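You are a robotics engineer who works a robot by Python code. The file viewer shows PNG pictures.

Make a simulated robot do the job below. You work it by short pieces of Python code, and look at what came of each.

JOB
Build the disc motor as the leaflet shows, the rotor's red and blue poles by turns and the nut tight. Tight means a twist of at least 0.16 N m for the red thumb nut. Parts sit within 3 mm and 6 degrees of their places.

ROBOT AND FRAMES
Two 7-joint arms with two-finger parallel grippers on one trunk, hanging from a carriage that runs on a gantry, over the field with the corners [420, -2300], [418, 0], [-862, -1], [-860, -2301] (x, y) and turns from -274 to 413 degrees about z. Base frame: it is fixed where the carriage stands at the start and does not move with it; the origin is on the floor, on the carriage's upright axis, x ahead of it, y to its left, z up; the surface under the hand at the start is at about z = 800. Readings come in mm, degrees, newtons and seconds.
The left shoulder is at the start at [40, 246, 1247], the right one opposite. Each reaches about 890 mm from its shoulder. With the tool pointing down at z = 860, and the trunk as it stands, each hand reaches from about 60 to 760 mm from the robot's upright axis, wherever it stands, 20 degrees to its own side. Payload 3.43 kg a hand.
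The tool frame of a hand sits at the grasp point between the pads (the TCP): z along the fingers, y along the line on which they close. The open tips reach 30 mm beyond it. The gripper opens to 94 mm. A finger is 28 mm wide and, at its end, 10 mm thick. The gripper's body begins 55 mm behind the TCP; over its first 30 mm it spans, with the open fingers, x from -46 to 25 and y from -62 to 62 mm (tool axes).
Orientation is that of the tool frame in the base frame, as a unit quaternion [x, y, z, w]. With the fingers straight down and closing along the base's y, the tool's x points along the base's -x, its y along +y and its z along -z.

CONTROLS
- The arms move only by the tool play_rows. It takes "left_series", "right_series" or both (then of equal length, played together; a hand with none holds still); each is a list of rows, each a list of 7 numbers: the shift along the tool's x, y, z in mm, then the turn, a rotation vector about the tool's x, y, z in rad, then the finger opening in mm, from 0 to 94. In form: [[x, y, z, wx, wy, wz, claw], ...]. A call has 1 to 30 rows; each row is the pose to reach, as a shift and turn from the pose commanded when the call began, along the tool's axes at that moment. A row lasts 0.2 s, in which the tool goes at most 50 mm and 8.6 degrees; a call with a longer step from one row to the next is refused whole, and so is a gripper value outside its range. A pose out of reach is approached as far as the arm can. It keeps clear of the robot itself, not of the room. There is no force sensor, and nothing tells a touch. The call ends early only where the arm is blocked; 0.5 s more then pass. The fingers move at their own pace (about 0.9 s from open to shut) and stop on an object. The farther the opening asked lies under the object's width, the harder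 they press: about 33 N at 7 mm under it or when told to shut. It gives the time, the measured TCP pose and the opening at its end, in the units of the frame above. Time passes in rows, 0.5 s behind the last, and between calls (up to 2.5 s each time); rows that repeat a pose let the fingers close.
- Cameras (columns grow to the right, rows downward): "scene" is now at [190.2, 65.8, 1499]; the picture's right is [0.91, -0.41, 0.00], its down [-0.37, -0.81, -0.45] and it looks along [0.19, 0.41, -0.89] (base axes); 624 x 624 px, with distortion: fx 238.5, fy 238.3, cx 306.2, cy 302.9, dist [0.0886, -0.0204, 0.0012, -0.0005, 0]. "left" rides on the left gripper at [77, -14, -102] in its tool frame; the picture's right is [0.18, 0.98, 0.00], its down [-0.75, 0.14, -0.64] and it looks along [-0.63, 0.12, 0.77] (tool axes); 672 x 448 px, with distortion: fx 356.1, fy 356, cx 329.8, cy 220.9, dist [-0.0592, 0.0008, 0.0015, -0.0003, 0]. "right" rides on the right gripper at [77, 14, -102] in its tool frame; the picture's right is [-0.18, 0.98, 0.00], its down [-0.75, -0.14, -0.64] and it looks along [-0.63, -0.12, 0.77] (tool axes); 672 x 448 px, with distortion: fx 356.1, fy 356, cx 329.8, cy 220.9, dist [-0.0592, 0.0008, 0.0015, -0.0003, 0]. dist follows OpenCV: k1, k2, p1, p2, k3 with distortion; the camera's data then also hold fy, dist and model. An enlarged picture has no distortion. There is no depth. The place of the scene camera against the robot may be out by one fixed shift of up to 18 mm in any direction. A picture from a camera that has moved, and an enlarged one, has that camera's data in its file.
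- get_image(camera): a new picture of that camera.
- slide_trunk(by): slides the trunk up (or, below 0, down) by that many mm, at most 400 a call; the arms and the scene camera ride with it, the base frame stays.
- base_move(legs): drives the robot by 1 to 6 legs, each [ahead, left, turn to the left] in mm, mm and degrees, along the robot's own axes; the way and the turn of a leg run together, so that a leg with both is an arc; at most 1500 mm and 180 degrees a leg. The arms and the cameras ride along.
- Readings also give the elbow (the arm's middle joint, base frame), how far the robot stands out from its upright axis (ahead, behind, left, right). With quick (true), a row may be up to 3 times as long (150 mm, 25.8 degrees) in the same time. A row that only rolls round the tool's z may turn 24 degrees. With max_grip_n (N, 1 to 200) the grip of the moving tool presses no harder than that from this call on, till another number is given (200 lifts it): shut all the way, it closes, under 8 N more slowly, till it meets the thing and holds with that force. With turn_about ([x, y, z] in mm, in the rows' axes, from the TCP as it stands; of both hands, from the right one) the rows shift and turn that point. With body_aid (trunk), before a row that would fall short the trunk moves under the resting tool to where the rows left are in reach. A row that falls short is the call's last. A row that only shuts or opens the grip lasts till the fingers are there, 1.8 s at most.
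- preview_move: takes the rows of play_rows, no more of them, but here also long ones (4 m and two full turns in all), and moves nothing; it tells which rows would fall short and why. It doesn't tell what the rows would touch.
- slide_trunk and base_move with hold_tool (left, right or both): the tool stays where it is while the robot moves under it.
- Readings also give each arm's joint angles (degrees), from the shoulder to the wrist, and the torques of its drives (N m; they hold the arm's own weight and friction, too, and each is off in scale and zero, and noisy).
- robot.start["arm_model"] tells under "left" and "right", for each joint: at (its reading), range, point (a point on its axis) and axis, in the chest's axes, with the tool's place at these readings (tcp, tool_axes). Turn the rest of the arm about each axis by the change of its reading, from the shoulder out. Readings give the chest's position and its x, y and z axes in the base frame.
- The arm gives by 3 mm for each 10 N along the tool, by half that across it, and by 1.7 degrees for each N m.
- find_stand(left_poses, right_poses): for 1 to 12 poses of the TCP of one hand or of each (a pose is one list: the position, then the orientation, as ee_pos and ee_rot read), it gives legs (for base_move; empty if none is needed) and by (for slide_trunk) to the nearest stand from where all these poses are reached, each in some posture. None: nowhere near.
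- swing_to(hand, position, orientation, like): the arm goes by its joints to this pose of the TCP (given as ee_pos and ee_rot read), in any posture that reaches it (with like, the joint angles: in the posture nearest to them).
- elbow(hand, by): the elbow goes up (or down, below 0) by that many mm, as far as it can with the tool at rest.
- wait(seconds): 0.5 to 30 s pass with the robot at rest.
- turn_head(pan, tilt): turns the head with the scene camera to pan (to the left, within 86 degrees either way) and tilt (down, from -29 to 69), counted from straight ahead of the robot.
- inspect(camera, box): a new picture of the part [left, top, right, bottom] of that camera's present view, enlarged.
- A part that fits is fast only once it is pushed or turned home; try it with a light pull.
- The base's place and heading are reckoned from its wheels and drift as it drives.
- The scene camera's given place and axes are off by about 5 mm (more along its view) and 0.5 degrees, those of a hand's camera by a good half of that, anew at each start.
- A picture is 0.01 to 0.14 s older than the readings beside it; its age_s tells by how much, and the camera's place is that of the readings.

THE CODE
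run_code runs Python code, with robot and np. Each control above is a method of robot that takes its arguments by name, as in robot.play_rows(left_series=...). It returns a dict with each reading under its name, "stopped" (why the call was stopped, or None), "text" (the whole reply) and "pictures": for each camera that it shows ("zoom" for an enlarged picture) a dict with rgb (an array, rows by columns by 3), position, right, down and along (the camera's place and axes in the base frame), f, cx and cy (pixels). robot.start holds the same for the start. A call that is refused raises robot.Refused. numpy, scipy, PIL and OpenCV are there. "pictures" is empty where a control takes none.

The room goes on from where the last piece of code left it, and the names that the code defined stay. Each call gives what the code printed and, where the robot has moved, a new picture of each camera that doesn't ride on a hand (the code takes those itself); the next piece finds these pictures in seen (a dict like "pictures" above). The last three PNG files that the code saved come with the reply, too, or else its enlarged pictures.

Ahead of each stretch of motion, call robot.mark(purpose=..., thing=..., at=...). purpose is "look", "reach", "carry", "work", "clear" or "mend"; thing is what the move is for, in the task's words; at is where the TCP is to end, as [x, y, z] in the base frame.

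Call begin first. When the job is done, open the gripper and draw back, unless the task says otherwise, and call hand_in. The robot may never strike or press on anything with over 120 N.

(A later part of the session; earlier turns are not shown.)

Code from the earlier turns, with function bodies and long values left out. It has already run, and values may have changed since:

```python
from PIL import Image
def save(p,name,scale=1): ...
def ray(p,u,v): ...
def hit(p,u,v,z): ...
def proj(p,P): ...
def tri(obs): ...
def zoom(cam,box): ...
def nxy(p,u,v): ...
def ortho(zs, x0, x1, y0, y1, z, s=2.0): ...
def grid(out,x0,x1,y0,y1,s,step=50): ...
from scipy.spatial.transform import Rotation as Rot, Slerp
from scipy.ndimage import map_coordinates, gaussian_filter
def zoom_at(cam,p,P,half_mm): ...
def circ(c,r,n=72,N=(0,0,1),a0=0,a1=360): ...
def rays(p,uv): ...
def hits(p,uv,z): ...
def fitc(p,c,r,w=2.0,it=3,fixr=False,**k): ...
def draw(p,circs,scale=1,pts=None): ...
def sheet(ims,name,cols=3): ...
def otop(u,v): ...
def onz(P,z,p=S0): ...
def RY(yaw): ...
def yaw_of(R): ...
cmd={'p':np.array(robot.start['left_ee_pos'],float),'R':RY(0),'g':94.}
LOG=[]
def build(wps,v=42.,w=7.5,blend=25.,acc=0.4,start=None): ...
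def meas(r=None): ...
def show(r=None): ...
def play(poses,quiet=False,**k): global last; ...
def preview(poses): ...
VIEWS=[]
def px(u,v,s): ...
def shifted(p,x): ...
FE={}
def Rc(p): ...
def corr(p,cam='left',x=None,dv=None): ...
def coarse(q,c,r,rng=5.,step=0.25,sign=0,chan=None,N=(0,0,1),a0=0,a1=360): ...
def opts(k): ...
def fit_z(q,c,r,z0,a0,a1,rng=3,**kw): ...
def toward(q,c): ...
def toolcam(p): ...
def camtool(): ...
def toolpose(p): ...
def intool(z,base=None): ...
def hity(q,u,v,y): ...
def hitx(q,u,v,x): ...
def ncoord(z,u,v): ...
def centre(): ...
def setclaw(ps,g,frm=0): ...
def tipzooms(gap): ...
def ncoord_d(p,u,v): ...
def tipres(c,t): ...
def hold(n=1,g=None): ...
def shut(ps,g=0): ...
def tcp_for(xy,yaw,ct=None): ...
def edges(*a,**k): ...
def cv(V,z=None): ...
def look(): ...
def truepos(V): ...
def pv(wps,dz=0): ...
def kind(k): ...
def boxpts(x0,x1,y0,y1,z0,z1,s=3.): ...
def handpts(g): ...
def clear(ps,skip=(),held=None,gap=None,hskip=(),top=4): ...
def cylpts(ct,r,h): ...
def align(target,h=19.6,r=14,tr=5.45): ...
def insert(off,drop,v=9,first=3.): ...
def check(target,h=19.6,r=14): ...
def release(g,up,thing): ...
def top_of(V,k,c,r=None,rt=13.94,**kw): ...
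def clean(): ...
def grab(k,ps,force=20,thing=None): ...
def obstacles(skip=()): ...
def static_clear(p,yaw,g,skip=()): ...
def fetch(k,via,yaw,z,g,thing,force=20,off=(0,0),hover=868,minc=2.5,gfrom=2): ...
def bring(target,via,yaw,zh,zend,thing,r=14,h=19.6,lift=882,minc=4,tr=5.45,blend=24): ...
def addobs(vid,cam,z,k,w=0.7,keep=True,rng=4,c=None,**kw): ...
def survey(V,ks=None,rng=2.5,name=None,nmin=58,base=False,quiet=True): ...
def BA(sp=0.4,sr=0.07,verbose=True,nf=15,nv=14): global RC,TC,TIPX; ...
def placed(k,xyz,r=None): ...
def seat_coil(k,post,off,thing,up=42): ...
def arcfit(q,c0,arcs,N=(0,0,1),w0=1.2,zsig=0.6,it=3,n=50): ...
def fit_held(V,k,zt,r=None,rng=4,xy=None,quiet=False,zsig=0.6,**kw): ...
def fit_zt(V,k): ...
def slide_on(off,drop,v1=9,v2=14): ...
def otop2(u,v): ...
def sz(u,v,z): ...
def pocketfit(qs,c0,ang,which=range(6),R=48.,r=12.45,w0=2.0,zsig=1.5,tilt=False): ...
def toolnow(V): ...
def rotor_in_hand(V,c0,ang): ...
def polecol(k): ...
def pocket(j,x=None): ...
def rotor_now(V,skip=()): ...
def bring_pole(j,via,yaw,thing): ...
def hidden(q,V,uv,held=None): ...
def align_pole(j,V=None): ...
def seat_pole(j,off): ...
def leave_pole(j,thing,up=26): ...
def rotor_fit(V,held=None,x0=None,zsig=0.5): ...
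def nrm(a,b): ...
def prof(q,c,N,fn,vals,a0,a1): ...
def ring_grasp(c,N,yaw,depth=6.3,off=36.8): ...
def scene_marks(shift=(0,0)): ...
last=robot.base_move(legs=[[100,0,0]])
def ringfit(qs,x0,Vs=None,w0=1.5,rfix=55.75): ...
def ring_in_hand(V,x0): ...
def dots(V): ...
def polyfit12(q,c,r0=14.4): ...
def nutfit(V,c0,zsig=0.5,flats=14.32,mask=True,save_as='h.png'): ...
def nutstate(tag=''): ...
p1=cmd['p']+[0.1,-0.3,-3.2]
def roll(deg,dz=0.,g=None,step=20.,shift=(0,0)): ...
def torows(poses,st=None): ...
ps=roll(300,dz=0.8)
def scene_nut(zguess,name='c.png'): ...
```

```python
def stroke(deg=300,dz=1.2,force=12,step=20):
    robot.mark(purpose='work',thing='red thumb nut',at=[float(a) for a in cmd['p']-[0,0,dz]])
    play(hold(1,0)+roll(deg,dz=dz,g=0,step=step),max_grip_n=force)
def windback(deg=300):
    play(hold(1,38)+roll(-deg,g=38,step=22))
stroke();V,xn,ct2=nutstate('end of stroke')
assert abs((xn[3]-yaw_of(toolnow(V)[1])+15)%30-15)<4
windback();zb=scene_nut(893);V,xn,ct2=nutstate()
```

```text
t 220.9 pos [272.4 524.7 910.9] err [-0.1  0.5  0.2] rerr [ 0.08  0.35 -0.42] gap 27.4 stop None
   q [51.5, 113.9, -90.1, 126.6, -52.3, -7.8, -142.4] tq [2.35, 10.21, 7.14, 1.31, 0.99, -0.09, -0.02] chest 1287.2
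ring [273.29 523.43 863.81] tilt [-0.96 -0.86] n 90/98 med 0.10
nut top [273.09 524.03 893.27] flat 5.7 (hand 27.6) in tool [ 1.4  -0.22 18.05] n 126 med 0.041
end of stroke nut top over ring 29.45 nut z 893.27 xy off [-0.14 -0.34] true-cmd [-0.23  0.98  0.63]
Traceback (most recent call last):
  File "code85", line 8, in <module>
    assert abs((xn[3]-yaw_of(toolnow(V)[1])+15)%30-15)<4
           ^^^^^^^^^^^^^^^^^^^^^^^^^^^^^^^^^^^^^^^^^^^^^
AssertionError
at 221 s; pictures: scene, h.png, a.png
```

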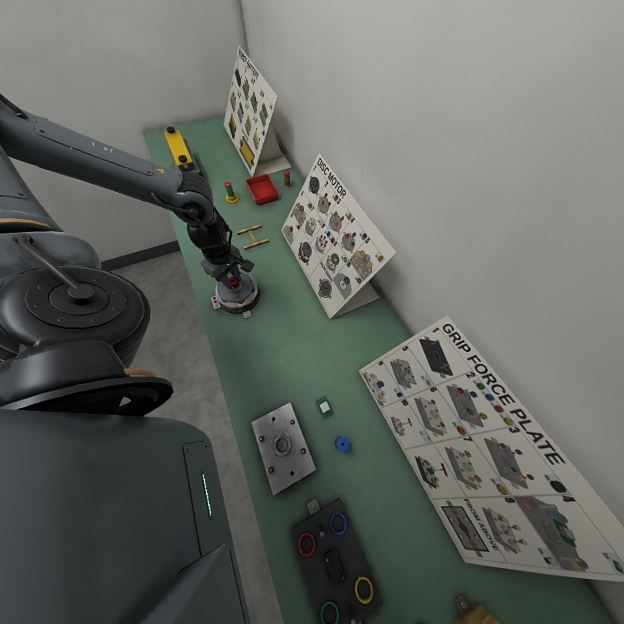

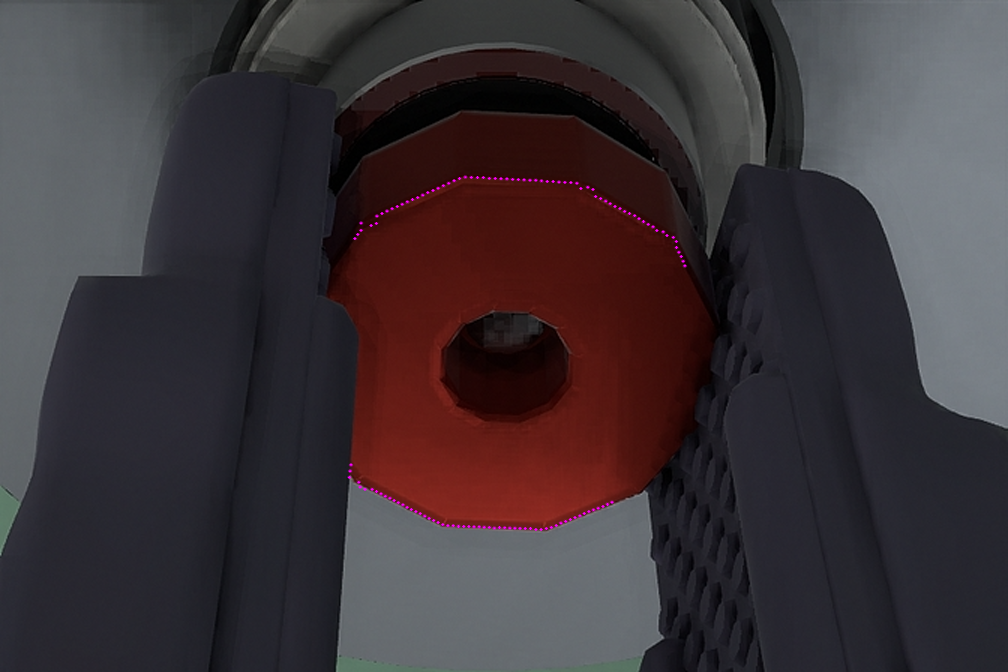

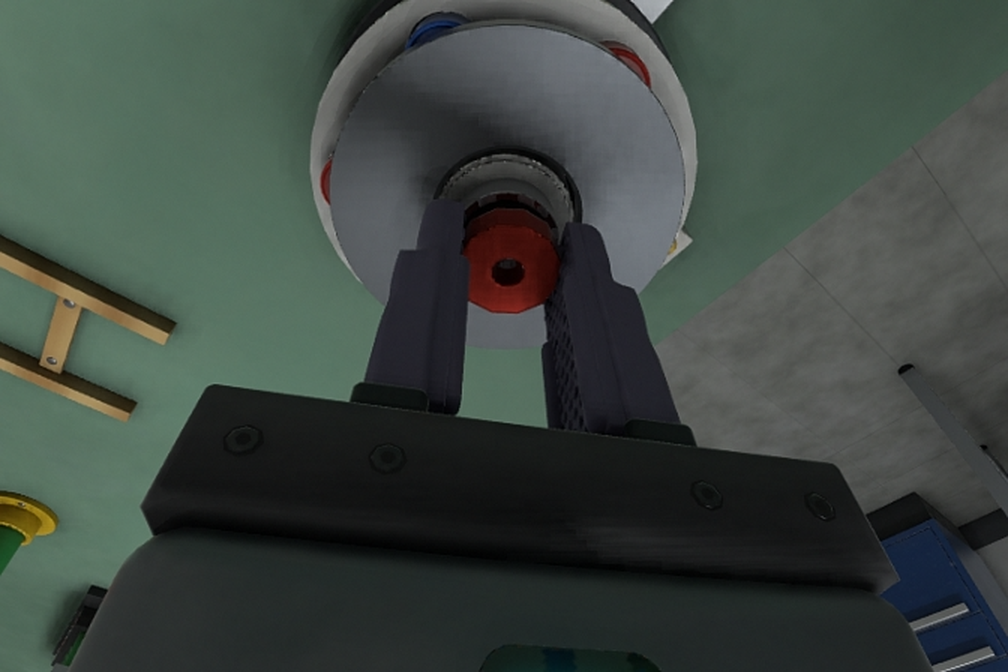

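```python
windback(308);zb=scene_nut(893);V,xn,ct2=nutstate()
def flat_err(V,xn): return (xn[3]-yaw_of(toolnow(V)[1])+15)%30-15
print('flat err',flat_err(V,xn))
assert zb>882.2
cmd_shift=np.clip(-(toolnow(V)[1]@np.r_[-ct2[:2],0])[:2],-0.5,0.5);print('centre shift',cmd_shift)
robot.mark(purpose='work',thing='red thumb nut',at=[float(a) for a in cmd['p']-[0,0,1]])
play(hold(2,0)+roll(308,dz=1.0,g=0),max_grip_n=12)
V,xn,ct2=nutstate('end of stroke');print('flat err',flat_err(V,xn))
```

```text
t 225.0 pos [273.2 525.5 912. ] err [0.7 1.3 1.3] rerr [-0.23 -0.28  0.17] gap 38.2 stop None
   q [74.1, 115.0, -105.0, 125.7, -61.5, -10.8, 163.1] tq [0.25, 4.75, 6.74, 0.94, 0.07, 0.01, -0.08] chest 1290.7
nut lower edge z 884.00 (n 60), ring ref -0.64 -> 883.09
ring [272.32 524.39 864.16] tilt [-0.54 -0.12] n 107/116 med 0.09
nut top [272.04 525.33 893.23] flat 6.8 (hand 6.2) in tool [ 0.08  0.89 18.1 ] n 214 med 0.054
 nut top over ring 29.06 nut z 893.23 xy off [-0.23 -0.01] true-cmd [0.27 0.91 0.65]
flat err 0.6331128285653449
centre shift [-0.5         0.28891549]
t 230.2 pos [272.7 524.6 909.7] err [0.2 0.4 0. ] rerr [ 0.   -0.   -0.36] gap 28.2 stop None
   q [52.8, 113.5, -91.9, 126.3, -51.8, -8.6, -142.8] tq [2.78, 9.84, 7.8, 2.02, 0.52, 0.08, -0.07] chest 1290.9
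ring [272.65 523.93 863.86] tilt [-0.08 -0.12] n 88/95 med 0.12
nut top [272.59 524.3  892.41] flat 23.9 (hand 27.5) in tool [ 0.42 -0.22 17.49] n 134 med 0.029
end of stroke nut top over ring 28.55 nut z 892.41 xy off [ 0.01 -0.57] true-cmd [-0.37  0.37  0.21]
flat err -3.6642821518207
at 230 s; pictures: scene, c.png, h.png, a.png
```

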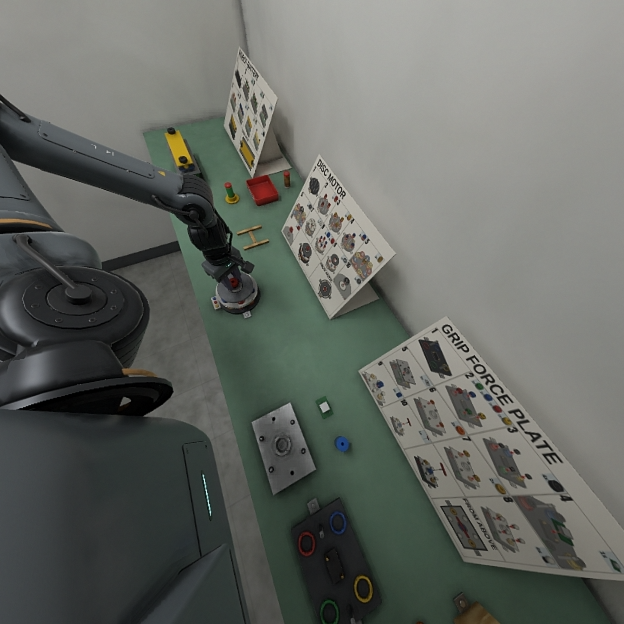

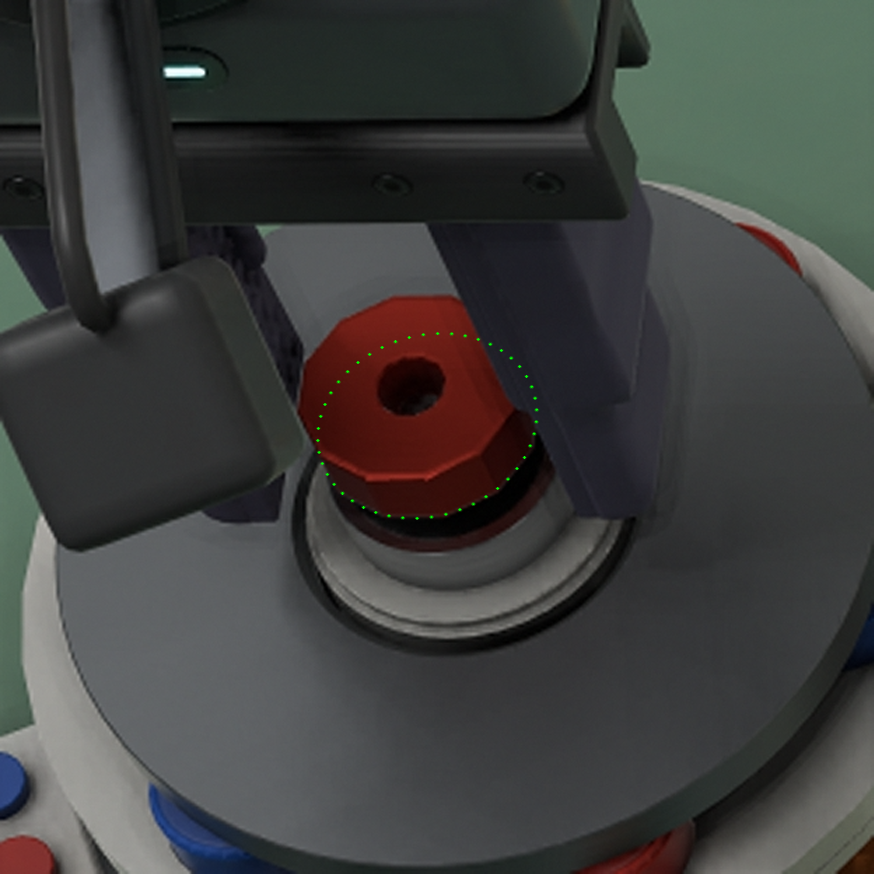

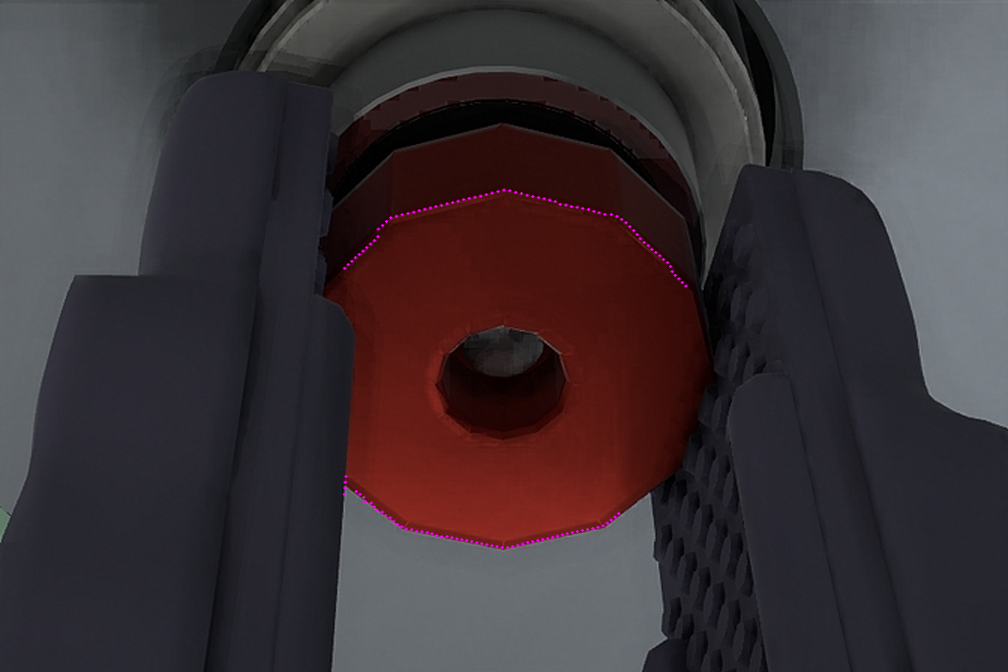

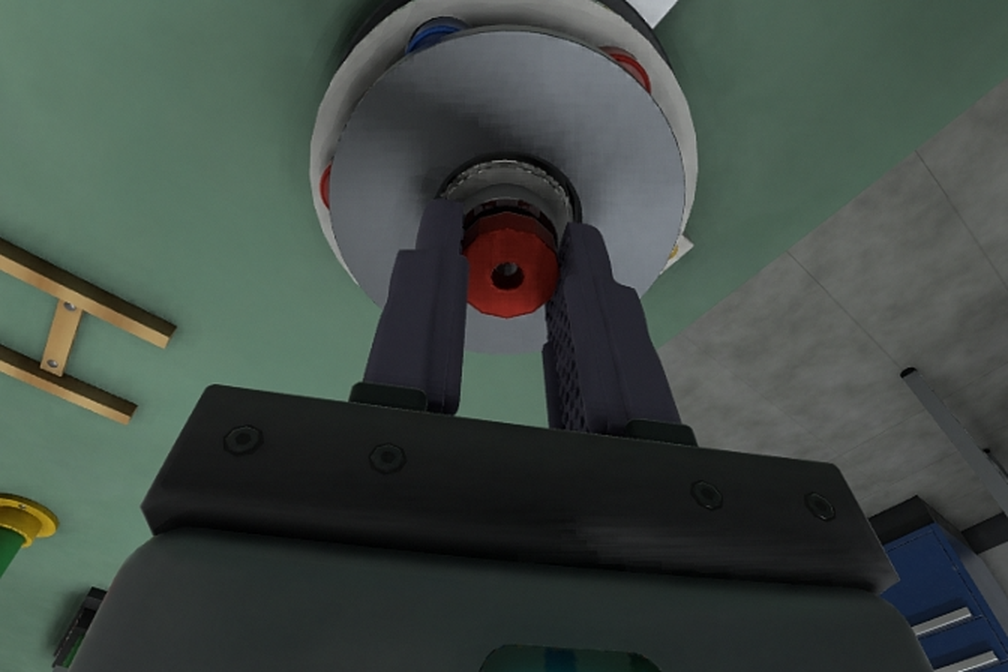

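```python
def windback(deg=300,dz=0.,shift=(0,0)):
    robot.mark(purpose='work',thing='red thumb nut',at=[float(a) for a in cmd['p']-[0,0,dz]])
    play(hold(1,38)+roll(-deg,g=38,step=22,dz=dz,shift=shift))
def stroke(deg=300,dz=1.05,force=12,step=20):
    robot.mark(purpose='work',thing='red thumb nut',at=[float(a) for a in cmd['p']-[0,0,dz]])
    play(hold(2,0)+roll(deg,dz=dz,g=0,step=step),max_grip_n=force)
windback(300,dz=-0.7,shift=(0,-0.2));zb=scene_nut(892);V,xn,ct2=nutstate();f0=flat_err(V,xn);print('flat err',f0)
assert 881.3<zb<882.6
stroke();V,xn,ct2=nutstate('end of stroke');print('flat err',flat_err(V,xn))
windback(300);zb=scene_nut(891);V,xn,ct2=nutstate();print('flat err',flat_err(V,xn))
```

```text
t 234.3 pos [272.3 524.6 910.1] err [-0.2  0.6 -0.3] rerr [ 0.01 -0.26 -0.  ] gap 37.7 stop None
   q [73.4, 115.1, -104.4, 126.0, -61.4, -10.8, 155.1] tq [0.47, 5.7, 6.69, 0.88, 0.03, -0.09, 0.03] chest 1290.7
nut lower edge z 882.85 (n 55), ring ref -0.59 -> 882.00
ring [271.71 524.24 863.5 ] tilt [-0.45  0.17] n 103/113 med 0.08
nut top [271.5  525.5  891.28] flat 25.2 (hand 28.0) in tool [-0.3   0.94 19.29] n 215 med 0.054
 nut top over ring 27.78 nut z 891.28 xy off [-0.15  0.32] true-cmd [-0.45  0.82  0.19]
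flat err -2.783782930465577
t 239.2 pos [271.4 526.4 909.7] err [-1.1  2.4  0.4] rerr [ 0.08 -0.31 -0.42] gap 29.3 stop None
   q [50.3, 114.1, -89.8, 127.0, -50.9, -8.2, -142.4] tq [2.31, 10.12, 6.77, 2.89, 0.8, 0.42, -0.06] chest 1287.1
ring [272.59 524.38 863.73] tilt [-0.83 -0.72] n 87/94 med 0.09
nut top [272.43 524.9  891.17] flat 23.7 (hand 27.6) in tool [ 0.46 -0.24 18.59] n 145 med 0.031
end of stroke nut top over ring 27.44 nut z 891.17 xy off [-0.1  -0.42] true-cmd [-0.63  1.18  0.42]
flat err -3.8938295854378
t 243.4 pos [271.9 525.9 909.6] err [-0.6  1.9  0.3] rerr [-0.3  -0.17 -0.1 ] gap 38.5 stop None
   q [73.8, 114.8, -105.2, 125.6, -61.1, -11.0, 154.9] tq [0.22, 4.73, 6.73, 1.9, -0.01, -0.05, -0.05] chest 1292.0
nut lower edge z 881.85 (n 55), ring ref -0.55 -> 881.06
ring [271.92 524.31 863.9 ] tilt [-0.33  0.15] n 105/114 med 0.09
nut top [271.73 525.55 890.66] flat 24.6 (hand 27.9) in tool [-0.43  0.6  19.21] n 236 med 0.058
 nut top over ring 26.76 nut z 890.66 xy off [-0.13  0.3 ] true-cmd [-0.58  0.95  0.54]
flat err -3.3347230498020934
at 243 s; pictures: scene, c.png, h.png, a.png
```

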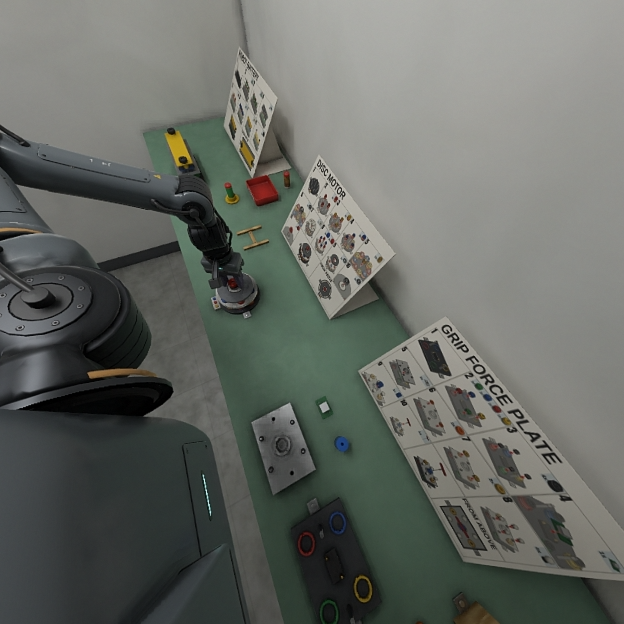

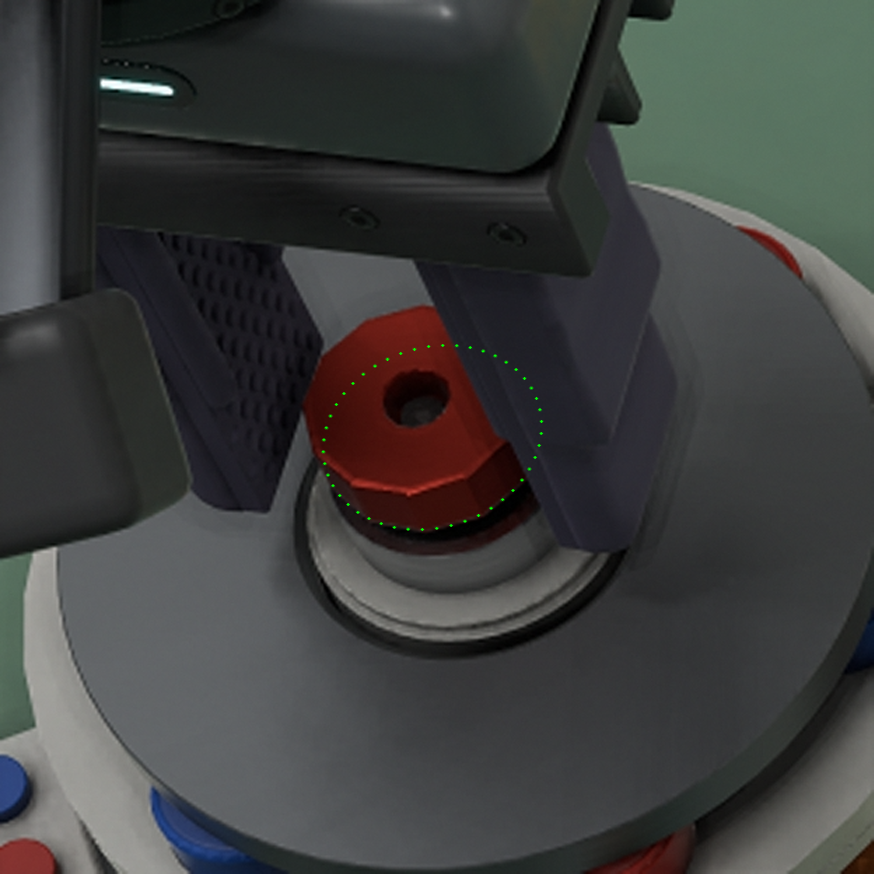

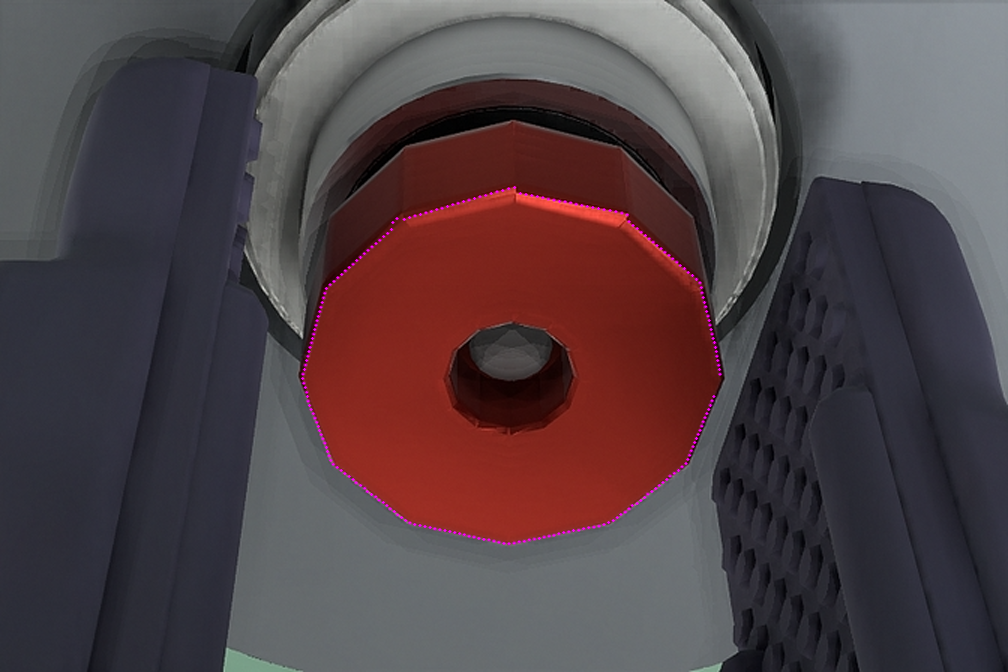

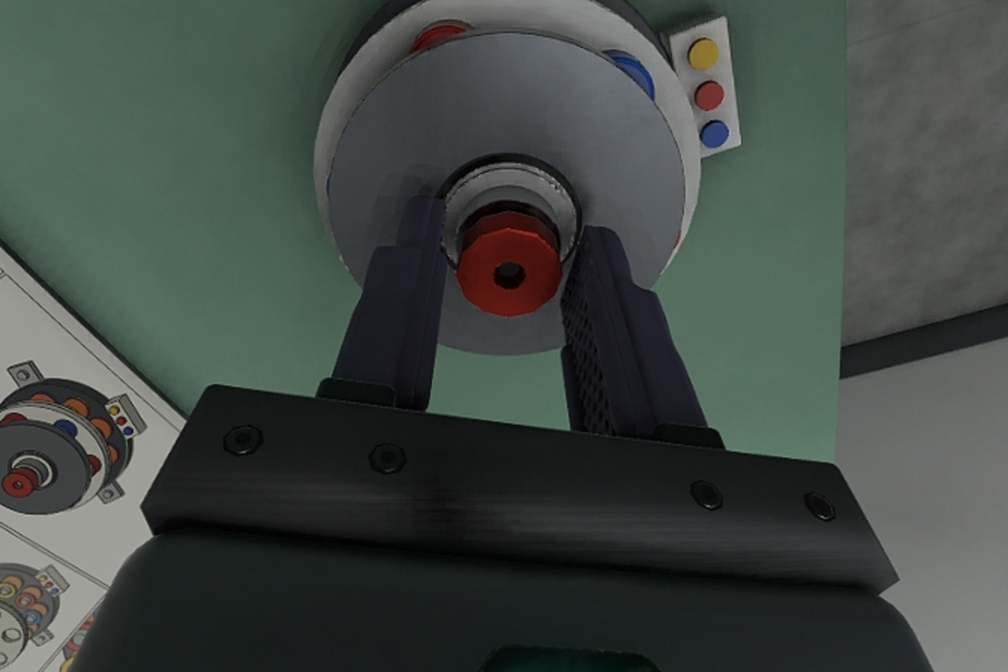

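```python
import inspect as _i
stroke()
V,xn,ct=nutstate('s5')
print('flat err',flat_err(V,xn), last['left_joint torques'], last['left_joint angles'])
for i in range(4):
    r=robot.get_image(camera='left'); print(r['left_joint torques'] if 'left_joint torques' in r else r.keys())
```

```text
t 248.8 pos [272.4 525.2 909.9] err [-0.1  1.2  1.6] rerr [ 0.   -0.    0.15] gap 28.5 stop None
   q [49.7, 113.8, -89.4, 126.8, -50.9, -8.1, -141.5] tq [1.72, 11.3, 5.85, 1.38, 0.04, -0.13, -0.21] chest 1287.5
ring [272.81 524.21 865.07] tilt [-0.72 -0.73] n 85/92 med 0.10
nut top [272.63 524.82 891.64] flat 2.4 (hand 28.2) in tool [-0.53 -0.22 18.18] n 137 med 0.035
s5 nut top over ring 26.57 nut z 891.64 xy off [-0.12 -0.33] true-cmd [0.14 0.29 1.54]
flat err 4.143770402109865 [1.72, 11.3, 5.85, 1.38, 0.04, -0.13, -0.21] [49.7, 113.8, -89.4, 126.8, -50.9, -8.1, -141.5]
dict_keys(['stopped', 'text', 'taken', 'pictures'])
dict_keys(['stopped', 'text', 'taken', 'pictures'])
dict_keys(['stopped', 'text', 'taken', 'pictures'])
dict_keys(['stopped', 'text', 'taken', 'pictures'])
at 249 s; pictures: scene, h.png, a.png
```

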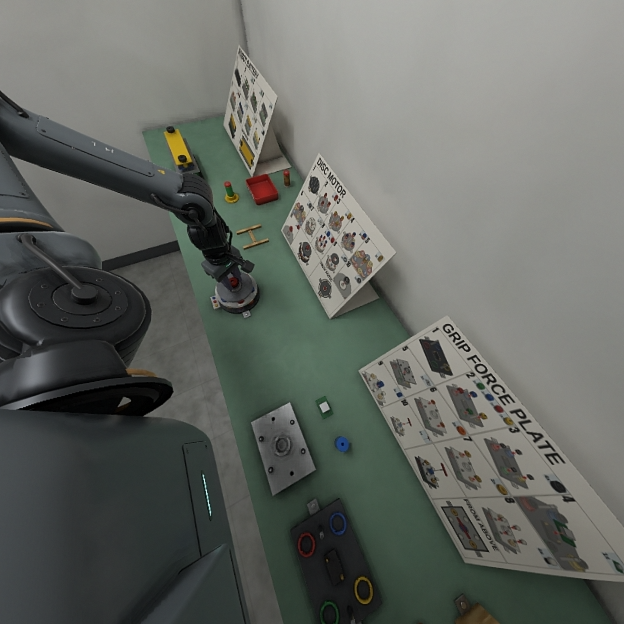

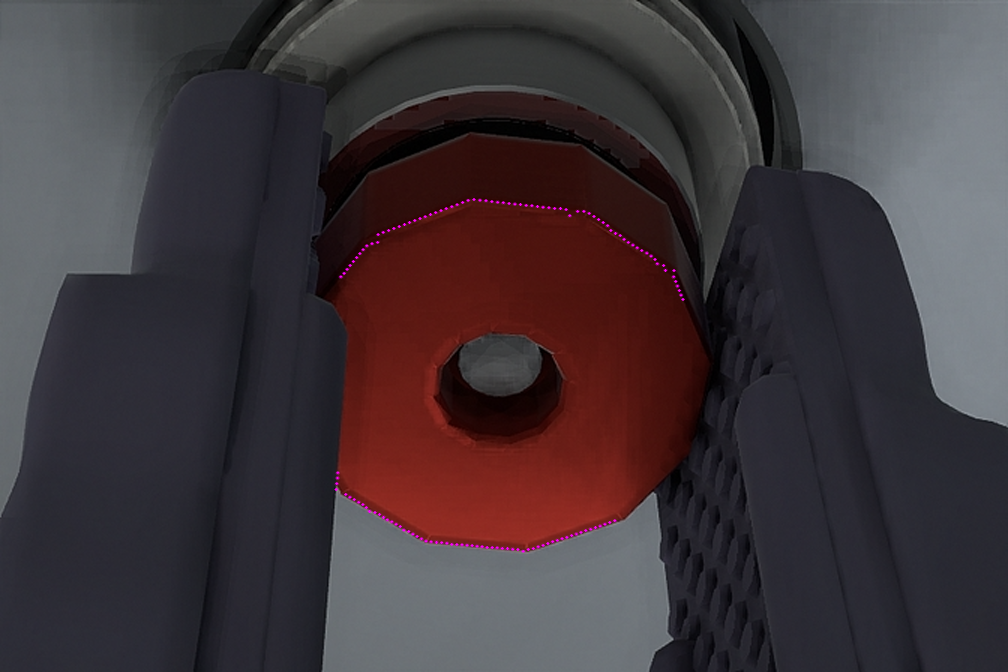

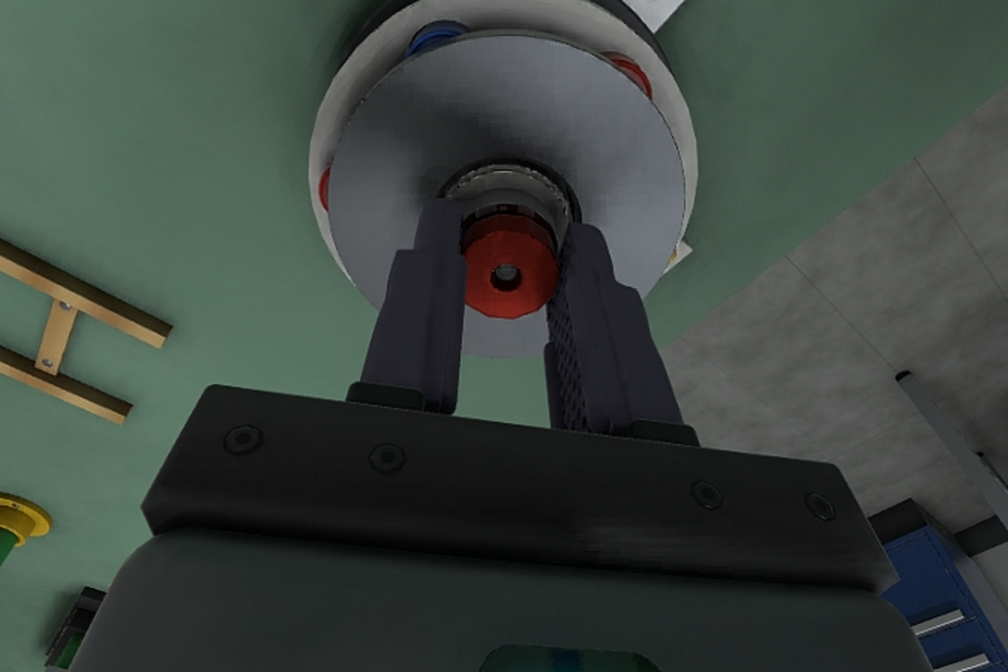

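```python
for c,r in LOG[-16:]:
    R=Rot.from_quat(r['left_ee_rot']).as_matrix()
    e=Rot.from_matrix(c['R'].T@R).as_rotvec(degrees=True)
    print(r['time'],'g',c['g'],'gap',r['left_finger_gap'],'err',(np.array(r['left_ee_pos'])-c['p']).round(1),'cmdz %.1f'%c['p'][2],'rerr',e.round(2),'q7',r['left_joint angles'][6],'tq',r['left_joint torques'],'chest',r['chest position'][2])
Sn=robot.get_image(camera='scene')['pictures']['scene']
q=zoom_at('scene',corr(Sn,'scene'),[272.4,524.8,880],45);save(q,'b.png',1.4)
z=zoom_at('left',cv(V),[272.4,524.8,878],26);save(z,'c.png',1.4)
```

```text
198.8 g 0.0 gap 31.0 err [-1.5  0.8  0.8] cmdz 896.6 rerr [ 0.14 -0.08  0.2 ] q7 128.4 tq [0.94, 6.16, 6.15, 1.6, -0.08, -0.17, -0.03] chest 1290.1
200.3 g 40 gap 39.9 err [-2.6  0.5  1. ] cmdz 925.6 rerr [ 0.14 -0.08  0.2 ] q7 129.8 tq [-0.05, 4.89, 7.27, 1.23, -0.07, 0.03, 0.08] chest 1289.9
202.1 g 40 gap 39.9 err [-0.1 -0.5  0.7] cmdz 858.0 rerr [0.14 0.29 0.3 ] q7 151.0 tq [6.87, 6.56, 6.91, 2.62, 0.08, -0.16, 0.07] chest 1289.9
204.9 g 0 gap 29.7 err [1.2 0.5 0.7] cmdz 832.5 rerr [0.18 0.18 0.3 ] q7 149.5 tq [7.28, 7.01, 6.86, 1.62, 0.03, -0.04, 0.0] chest 1289.9
206.8 g 0.0 gap 29.7 err [0.2 0.9 0.2] cmdz 924.9 rerr [0.14 0.21 0.1 ] q7 155.7 tq [0.01, 5.58, 7.5, 1.23, 0.06, -0.14, 0.02] chest 1289.6
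207.7 g 0.0 gap 29.7 err [0.1 0.5 0.9] cmdz 915.9 rerr [0.14 0.21 0.1 ] q7 155.2 tq [0.12, 4.85, 6.94, 0.97, 0.02, -0.13, 0.0] chest 1289.6
208.5 g 0 gap 29.7 err [-0.9  1.2  3.1] cmdz 912.7 rerr [0.14 0.21 0.1 ] q7 155.2 tq [-0.02, 5.21, 5.98, 1.37, 0.09, -0.12, -0.04] chest 1289.7
212.1 g 0 gap 29.7 err [0.1 0.7 1.5] cmdz 911.9 rerr [0.02 0.26 0.26] q7 -142.4 tq [1.59, 9.58, 6.92, 1.06, 0.5, 0.07, 0.08] chest 1287.5
216.2 g 38 gap 38.5 err [0.3 0.8 1. ] cmdz 911.9 rerr [0.36 0.07 0.2 ] q7 155.1 tq [0.41, 5.35, 7.27, 0.95, -0.09, -0.04, 0.07] chest 1287.6
220.9 g 0 gap 27.4 err [-0.1  0.5  0.2] cmdz 910.7 rerr [-0.28 -0.24  0.42] q7 -142.4 tq [2.35, 10.21, 7.14, 1.31, 0.99, -0.09, -0.02] chest 1287.2
225.0 g 38 gap 38.2 err [0.7 1.3 1.3] cmdz 910.7 rerr [ 0.35  0.09 -0.17] q7 163.1 tq [0.25, 4.75, 6.74, 0.94, 0.07, 0.01, -0.08] chest 1290.7
230.2 g 0 gap 28.2 err [0.2 0.4 0. ] cmdz 909.7 rerr [0.   0.   0.36] q7 -142.8 tq [2.78, 9.84, 7.8, 2.02, 0.52, 0.08, -0.07] chest 1290.9
234.3 g 38 gap 37.7 err [-0.2  0.6 -0.3] cmdz 910.4 rerr [ 0.21 -0.14  0.  ] q7 155.1 tq [0.47, 5.7, 6.69, 0.88, 0.03, -0.09, 0.03] chest 1290.7
239.2 g 0 gap 29.3 err [-1.1  2.4  0.4] cmdz 909.3 rerr [0.31 0.08 0.42] q7 -142.4 tq [2.31, 10.12, 6.77, 2.89, 0.8, 0.42, -0.06] chest 1287.1
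243.4 g 38 gap 38.5 err [-0.6  1.9  0.3] cmdz 909.3 rerr [0.3  0.17 0.1 ] q7 154.9 tq [0.22, 4.73, 6.73, 1.9, -0.01, -0.05, -0.05] chest 1292.0
248.8 g 0 gap 28.5 err [-0.1  1.2  1.6] cmdz 908.3 rerr [ 0.    0.   -0.15] q7 -141.5 tq [1.72, 11.3, 5.85, 1.38, 0.04, -0.13, -0.21] chest 1287.5
at 249 s; pictures: b.png, c.png
```

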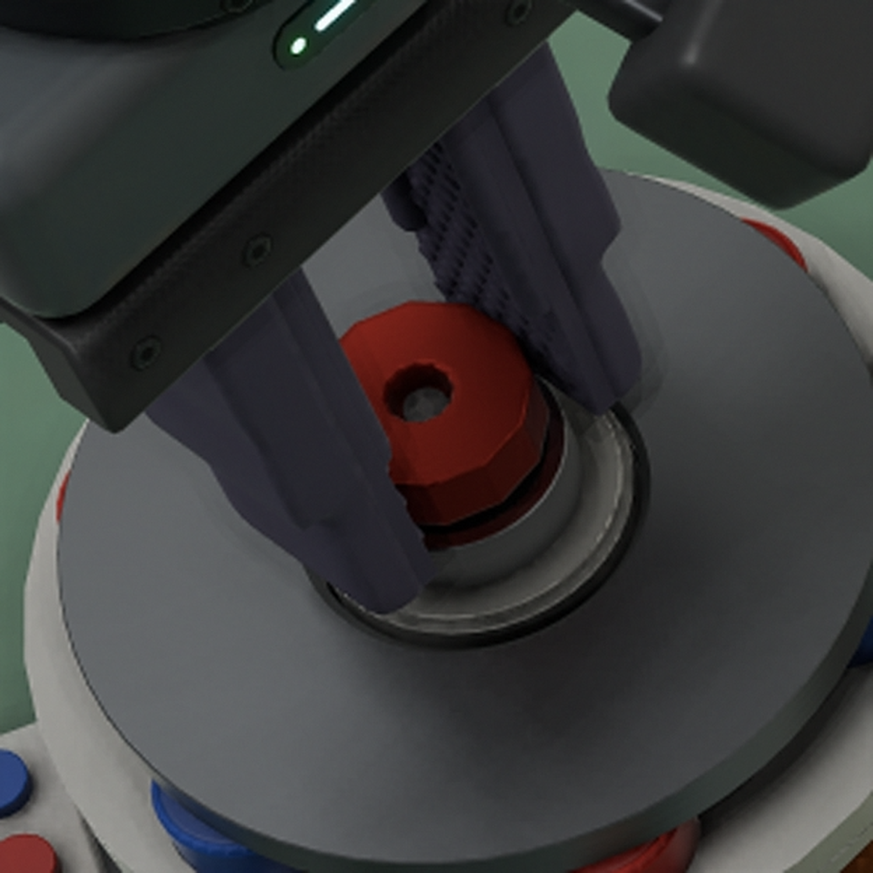

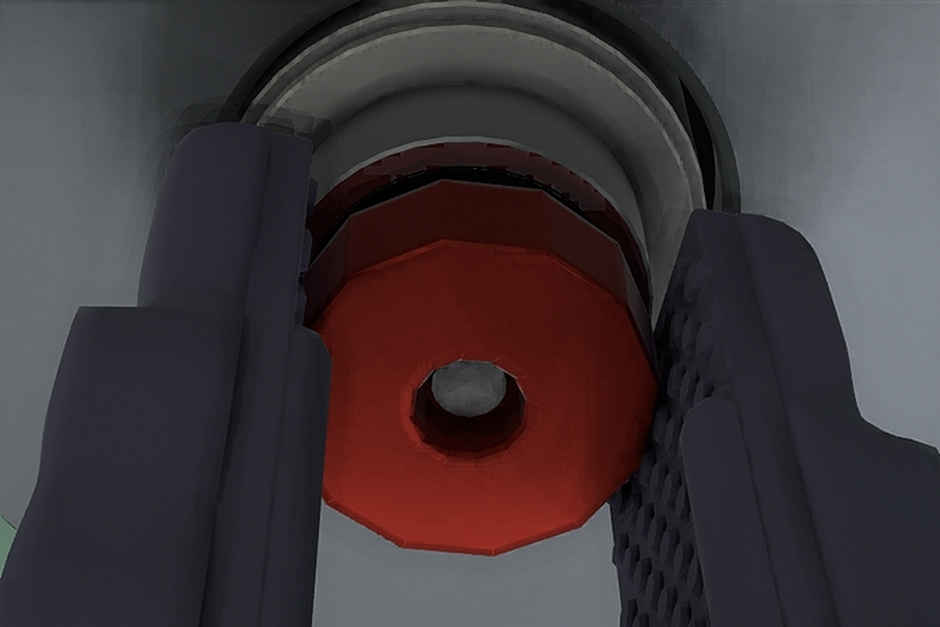

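```python
zb=scene_nut(890,'c.png')
for W in VIEWS[-10:]:
    print(W['vid'],W['tcp'],W['gap'],round(yaw_of(W['Rt']),1),W['cmd']['p'].round(1))
```

```text
nut lower edge z 881.00 (n 51), ring ref -0.75 -> 879.93
93 [271.4 525.7 915.8] 29.7 57.9 [272.3 524.5 912.7]
94 [272.4 525.2 913.4] 29.7 117.7 [272.3 524.5 911.9]
95 [272.8 525.  912.9] 38.5 57.8 [272.5 524.2 911.9]
96 [272.4 524.7 910.9] 27.4 117.6 [272.5 524.2 910.7]
97 [273.2 525.5 912. ] 38.2 66.2 [272.5 524.2 910.7]
98 [272.7 524.6 909.7] 28.2 117.6 [272.5 524.2 909.7]
99 [272.3 524.6 910.1] 37.7 58.0 [272.5 524.  910.4]
100 [271.4 526.4 909.7] 29.3 117.6 [272.5 524.  909.3]
101 [271.9 525.9 909.6] 38.5 57.9 [272.5 524.  909.3]
102 [272.4 525.2 909.9] 28.5 118.2 [272.5 524.  908.3]
at 249 s; pictures: c.png
```

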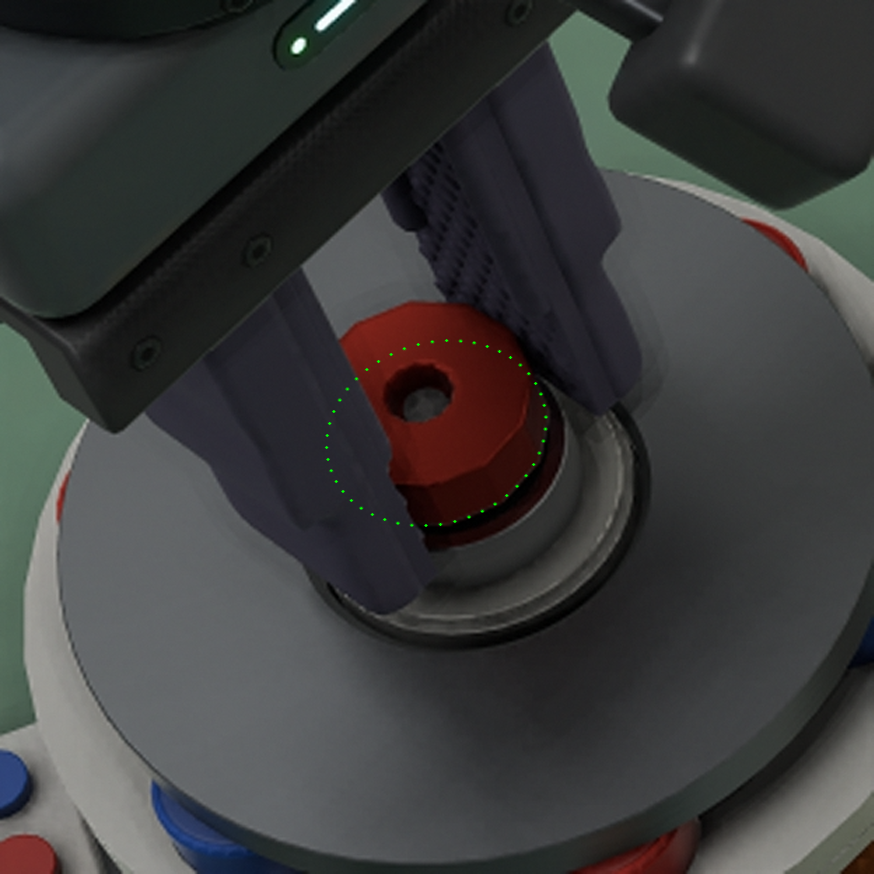

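```python
fe0=flat_err(V,xn);fl0=xn[3]
robot.mark(purpose='work',thing='red thumb nut',at=[float(a) for a in cmd['p']])
play(roll(15,dz=0.0,g=0,step=6),max_grip_n=18)
V,xn,ct=nutstate('tight')
print('flat err',fe0,'->',flat_err(V,xn),'nut angle',fl0%30,'->',xn[3]%30)
```

```text
t 250.0 pos [272.2 525.4 909.9] err [-0.3  1.4  1.6] rerr [-0.25  0.05 -0.09] gap 29.4 stop None
   q [50.3, 113.5, -90.0, 126.5, -51.2, -8.0, -157.0] tq [1.45, 11.27, 6.58, 0.69, 0.34, -0.31, -0.12] chest 1288.3
ring [272.56 524.74 865.33] tilt [-0.94  1.18] n 79/87 med 0.11
nut top [272.18 525.44 890.74] flat 3.5 (hand 12.9) in tool [-0.56 -0.23 18.32] n 143 med 0.047
tight nut top over ring 25.41 nut z 890.74 xy off [-0.32 -0.24] true-cmd [-0.42  0.93  0.78]
flat err 4.143770402109865 -> -9.393929282376902 nut angle 2.3511025814394912 -> 3.476405506580292
at 250 s; pictures: scene, h.png, a.png
```

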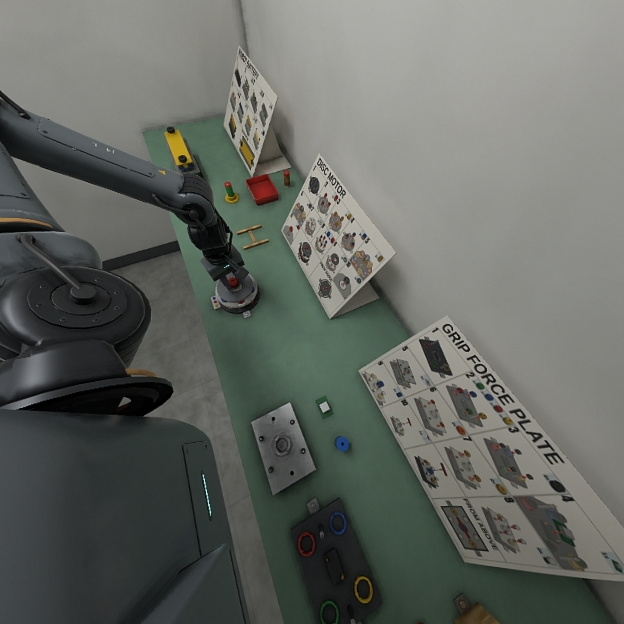

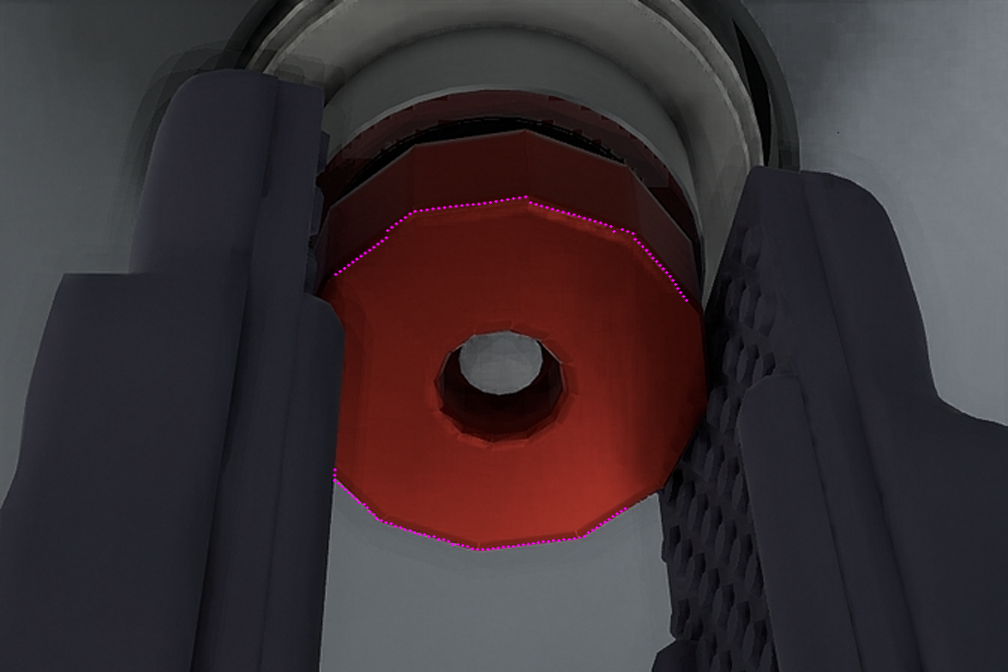

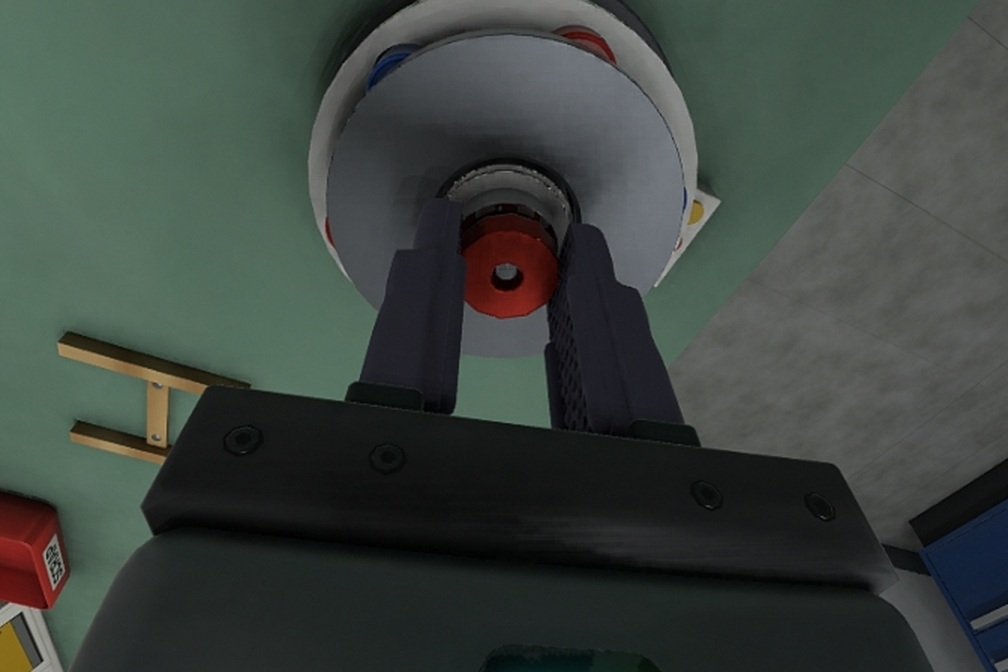

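```python
print(last["left joints allow a turn about the tool's z of"])
fl0=xn[3]
robot.mark(purpose='work',thing='red thumb nut',at=[float(a) for a in cmd['p']])
play(hold(2,0)+roll(11,dz=0.0,g=0,step=6),max_grip_n=32)
V,xn,ct=nutstate('tight')
print('flat err',flat_err(V,xn),'nut angle',fl0%30,'->',xn[3]%30,last["left joints allow a turn about the tool's z of"])
```

```text
[10.0, -330.0]
t 251.2 pos [272.1 525.4 910. ] err [-0.4  1.4  1.7] rerr [-0.08  0.08 -0.06] gap 27.9 stop None
   q [48.9, 113.6, -89.1, 126.6, -50.5, -7.9, -167.9] tq [2.58, 11.12, 7.33, 0.06, 0.5, -0.13, 0.12] chest 1288.2
ring [272.59 525.04 863.96] tilt [-0.51  0.27] n 81/90 med 0.10
nut top [272.06 525.76 890.23] flat 3.5 (hand 1.9) in tool [-0.6  -0.09 18.66] n 130 med 0.062
tight nut top over ring 26.27 nut z 890.23 xy off [-0.47 -0.22] true-cmd [-0.53  1.21  0.61]
flat err 1.5532981037078173 nut angle 3.476405506580292 -> 3.455977815985678 [0.0, -340.0]
at 251 s; pictures: scene, h.png, a.png
```

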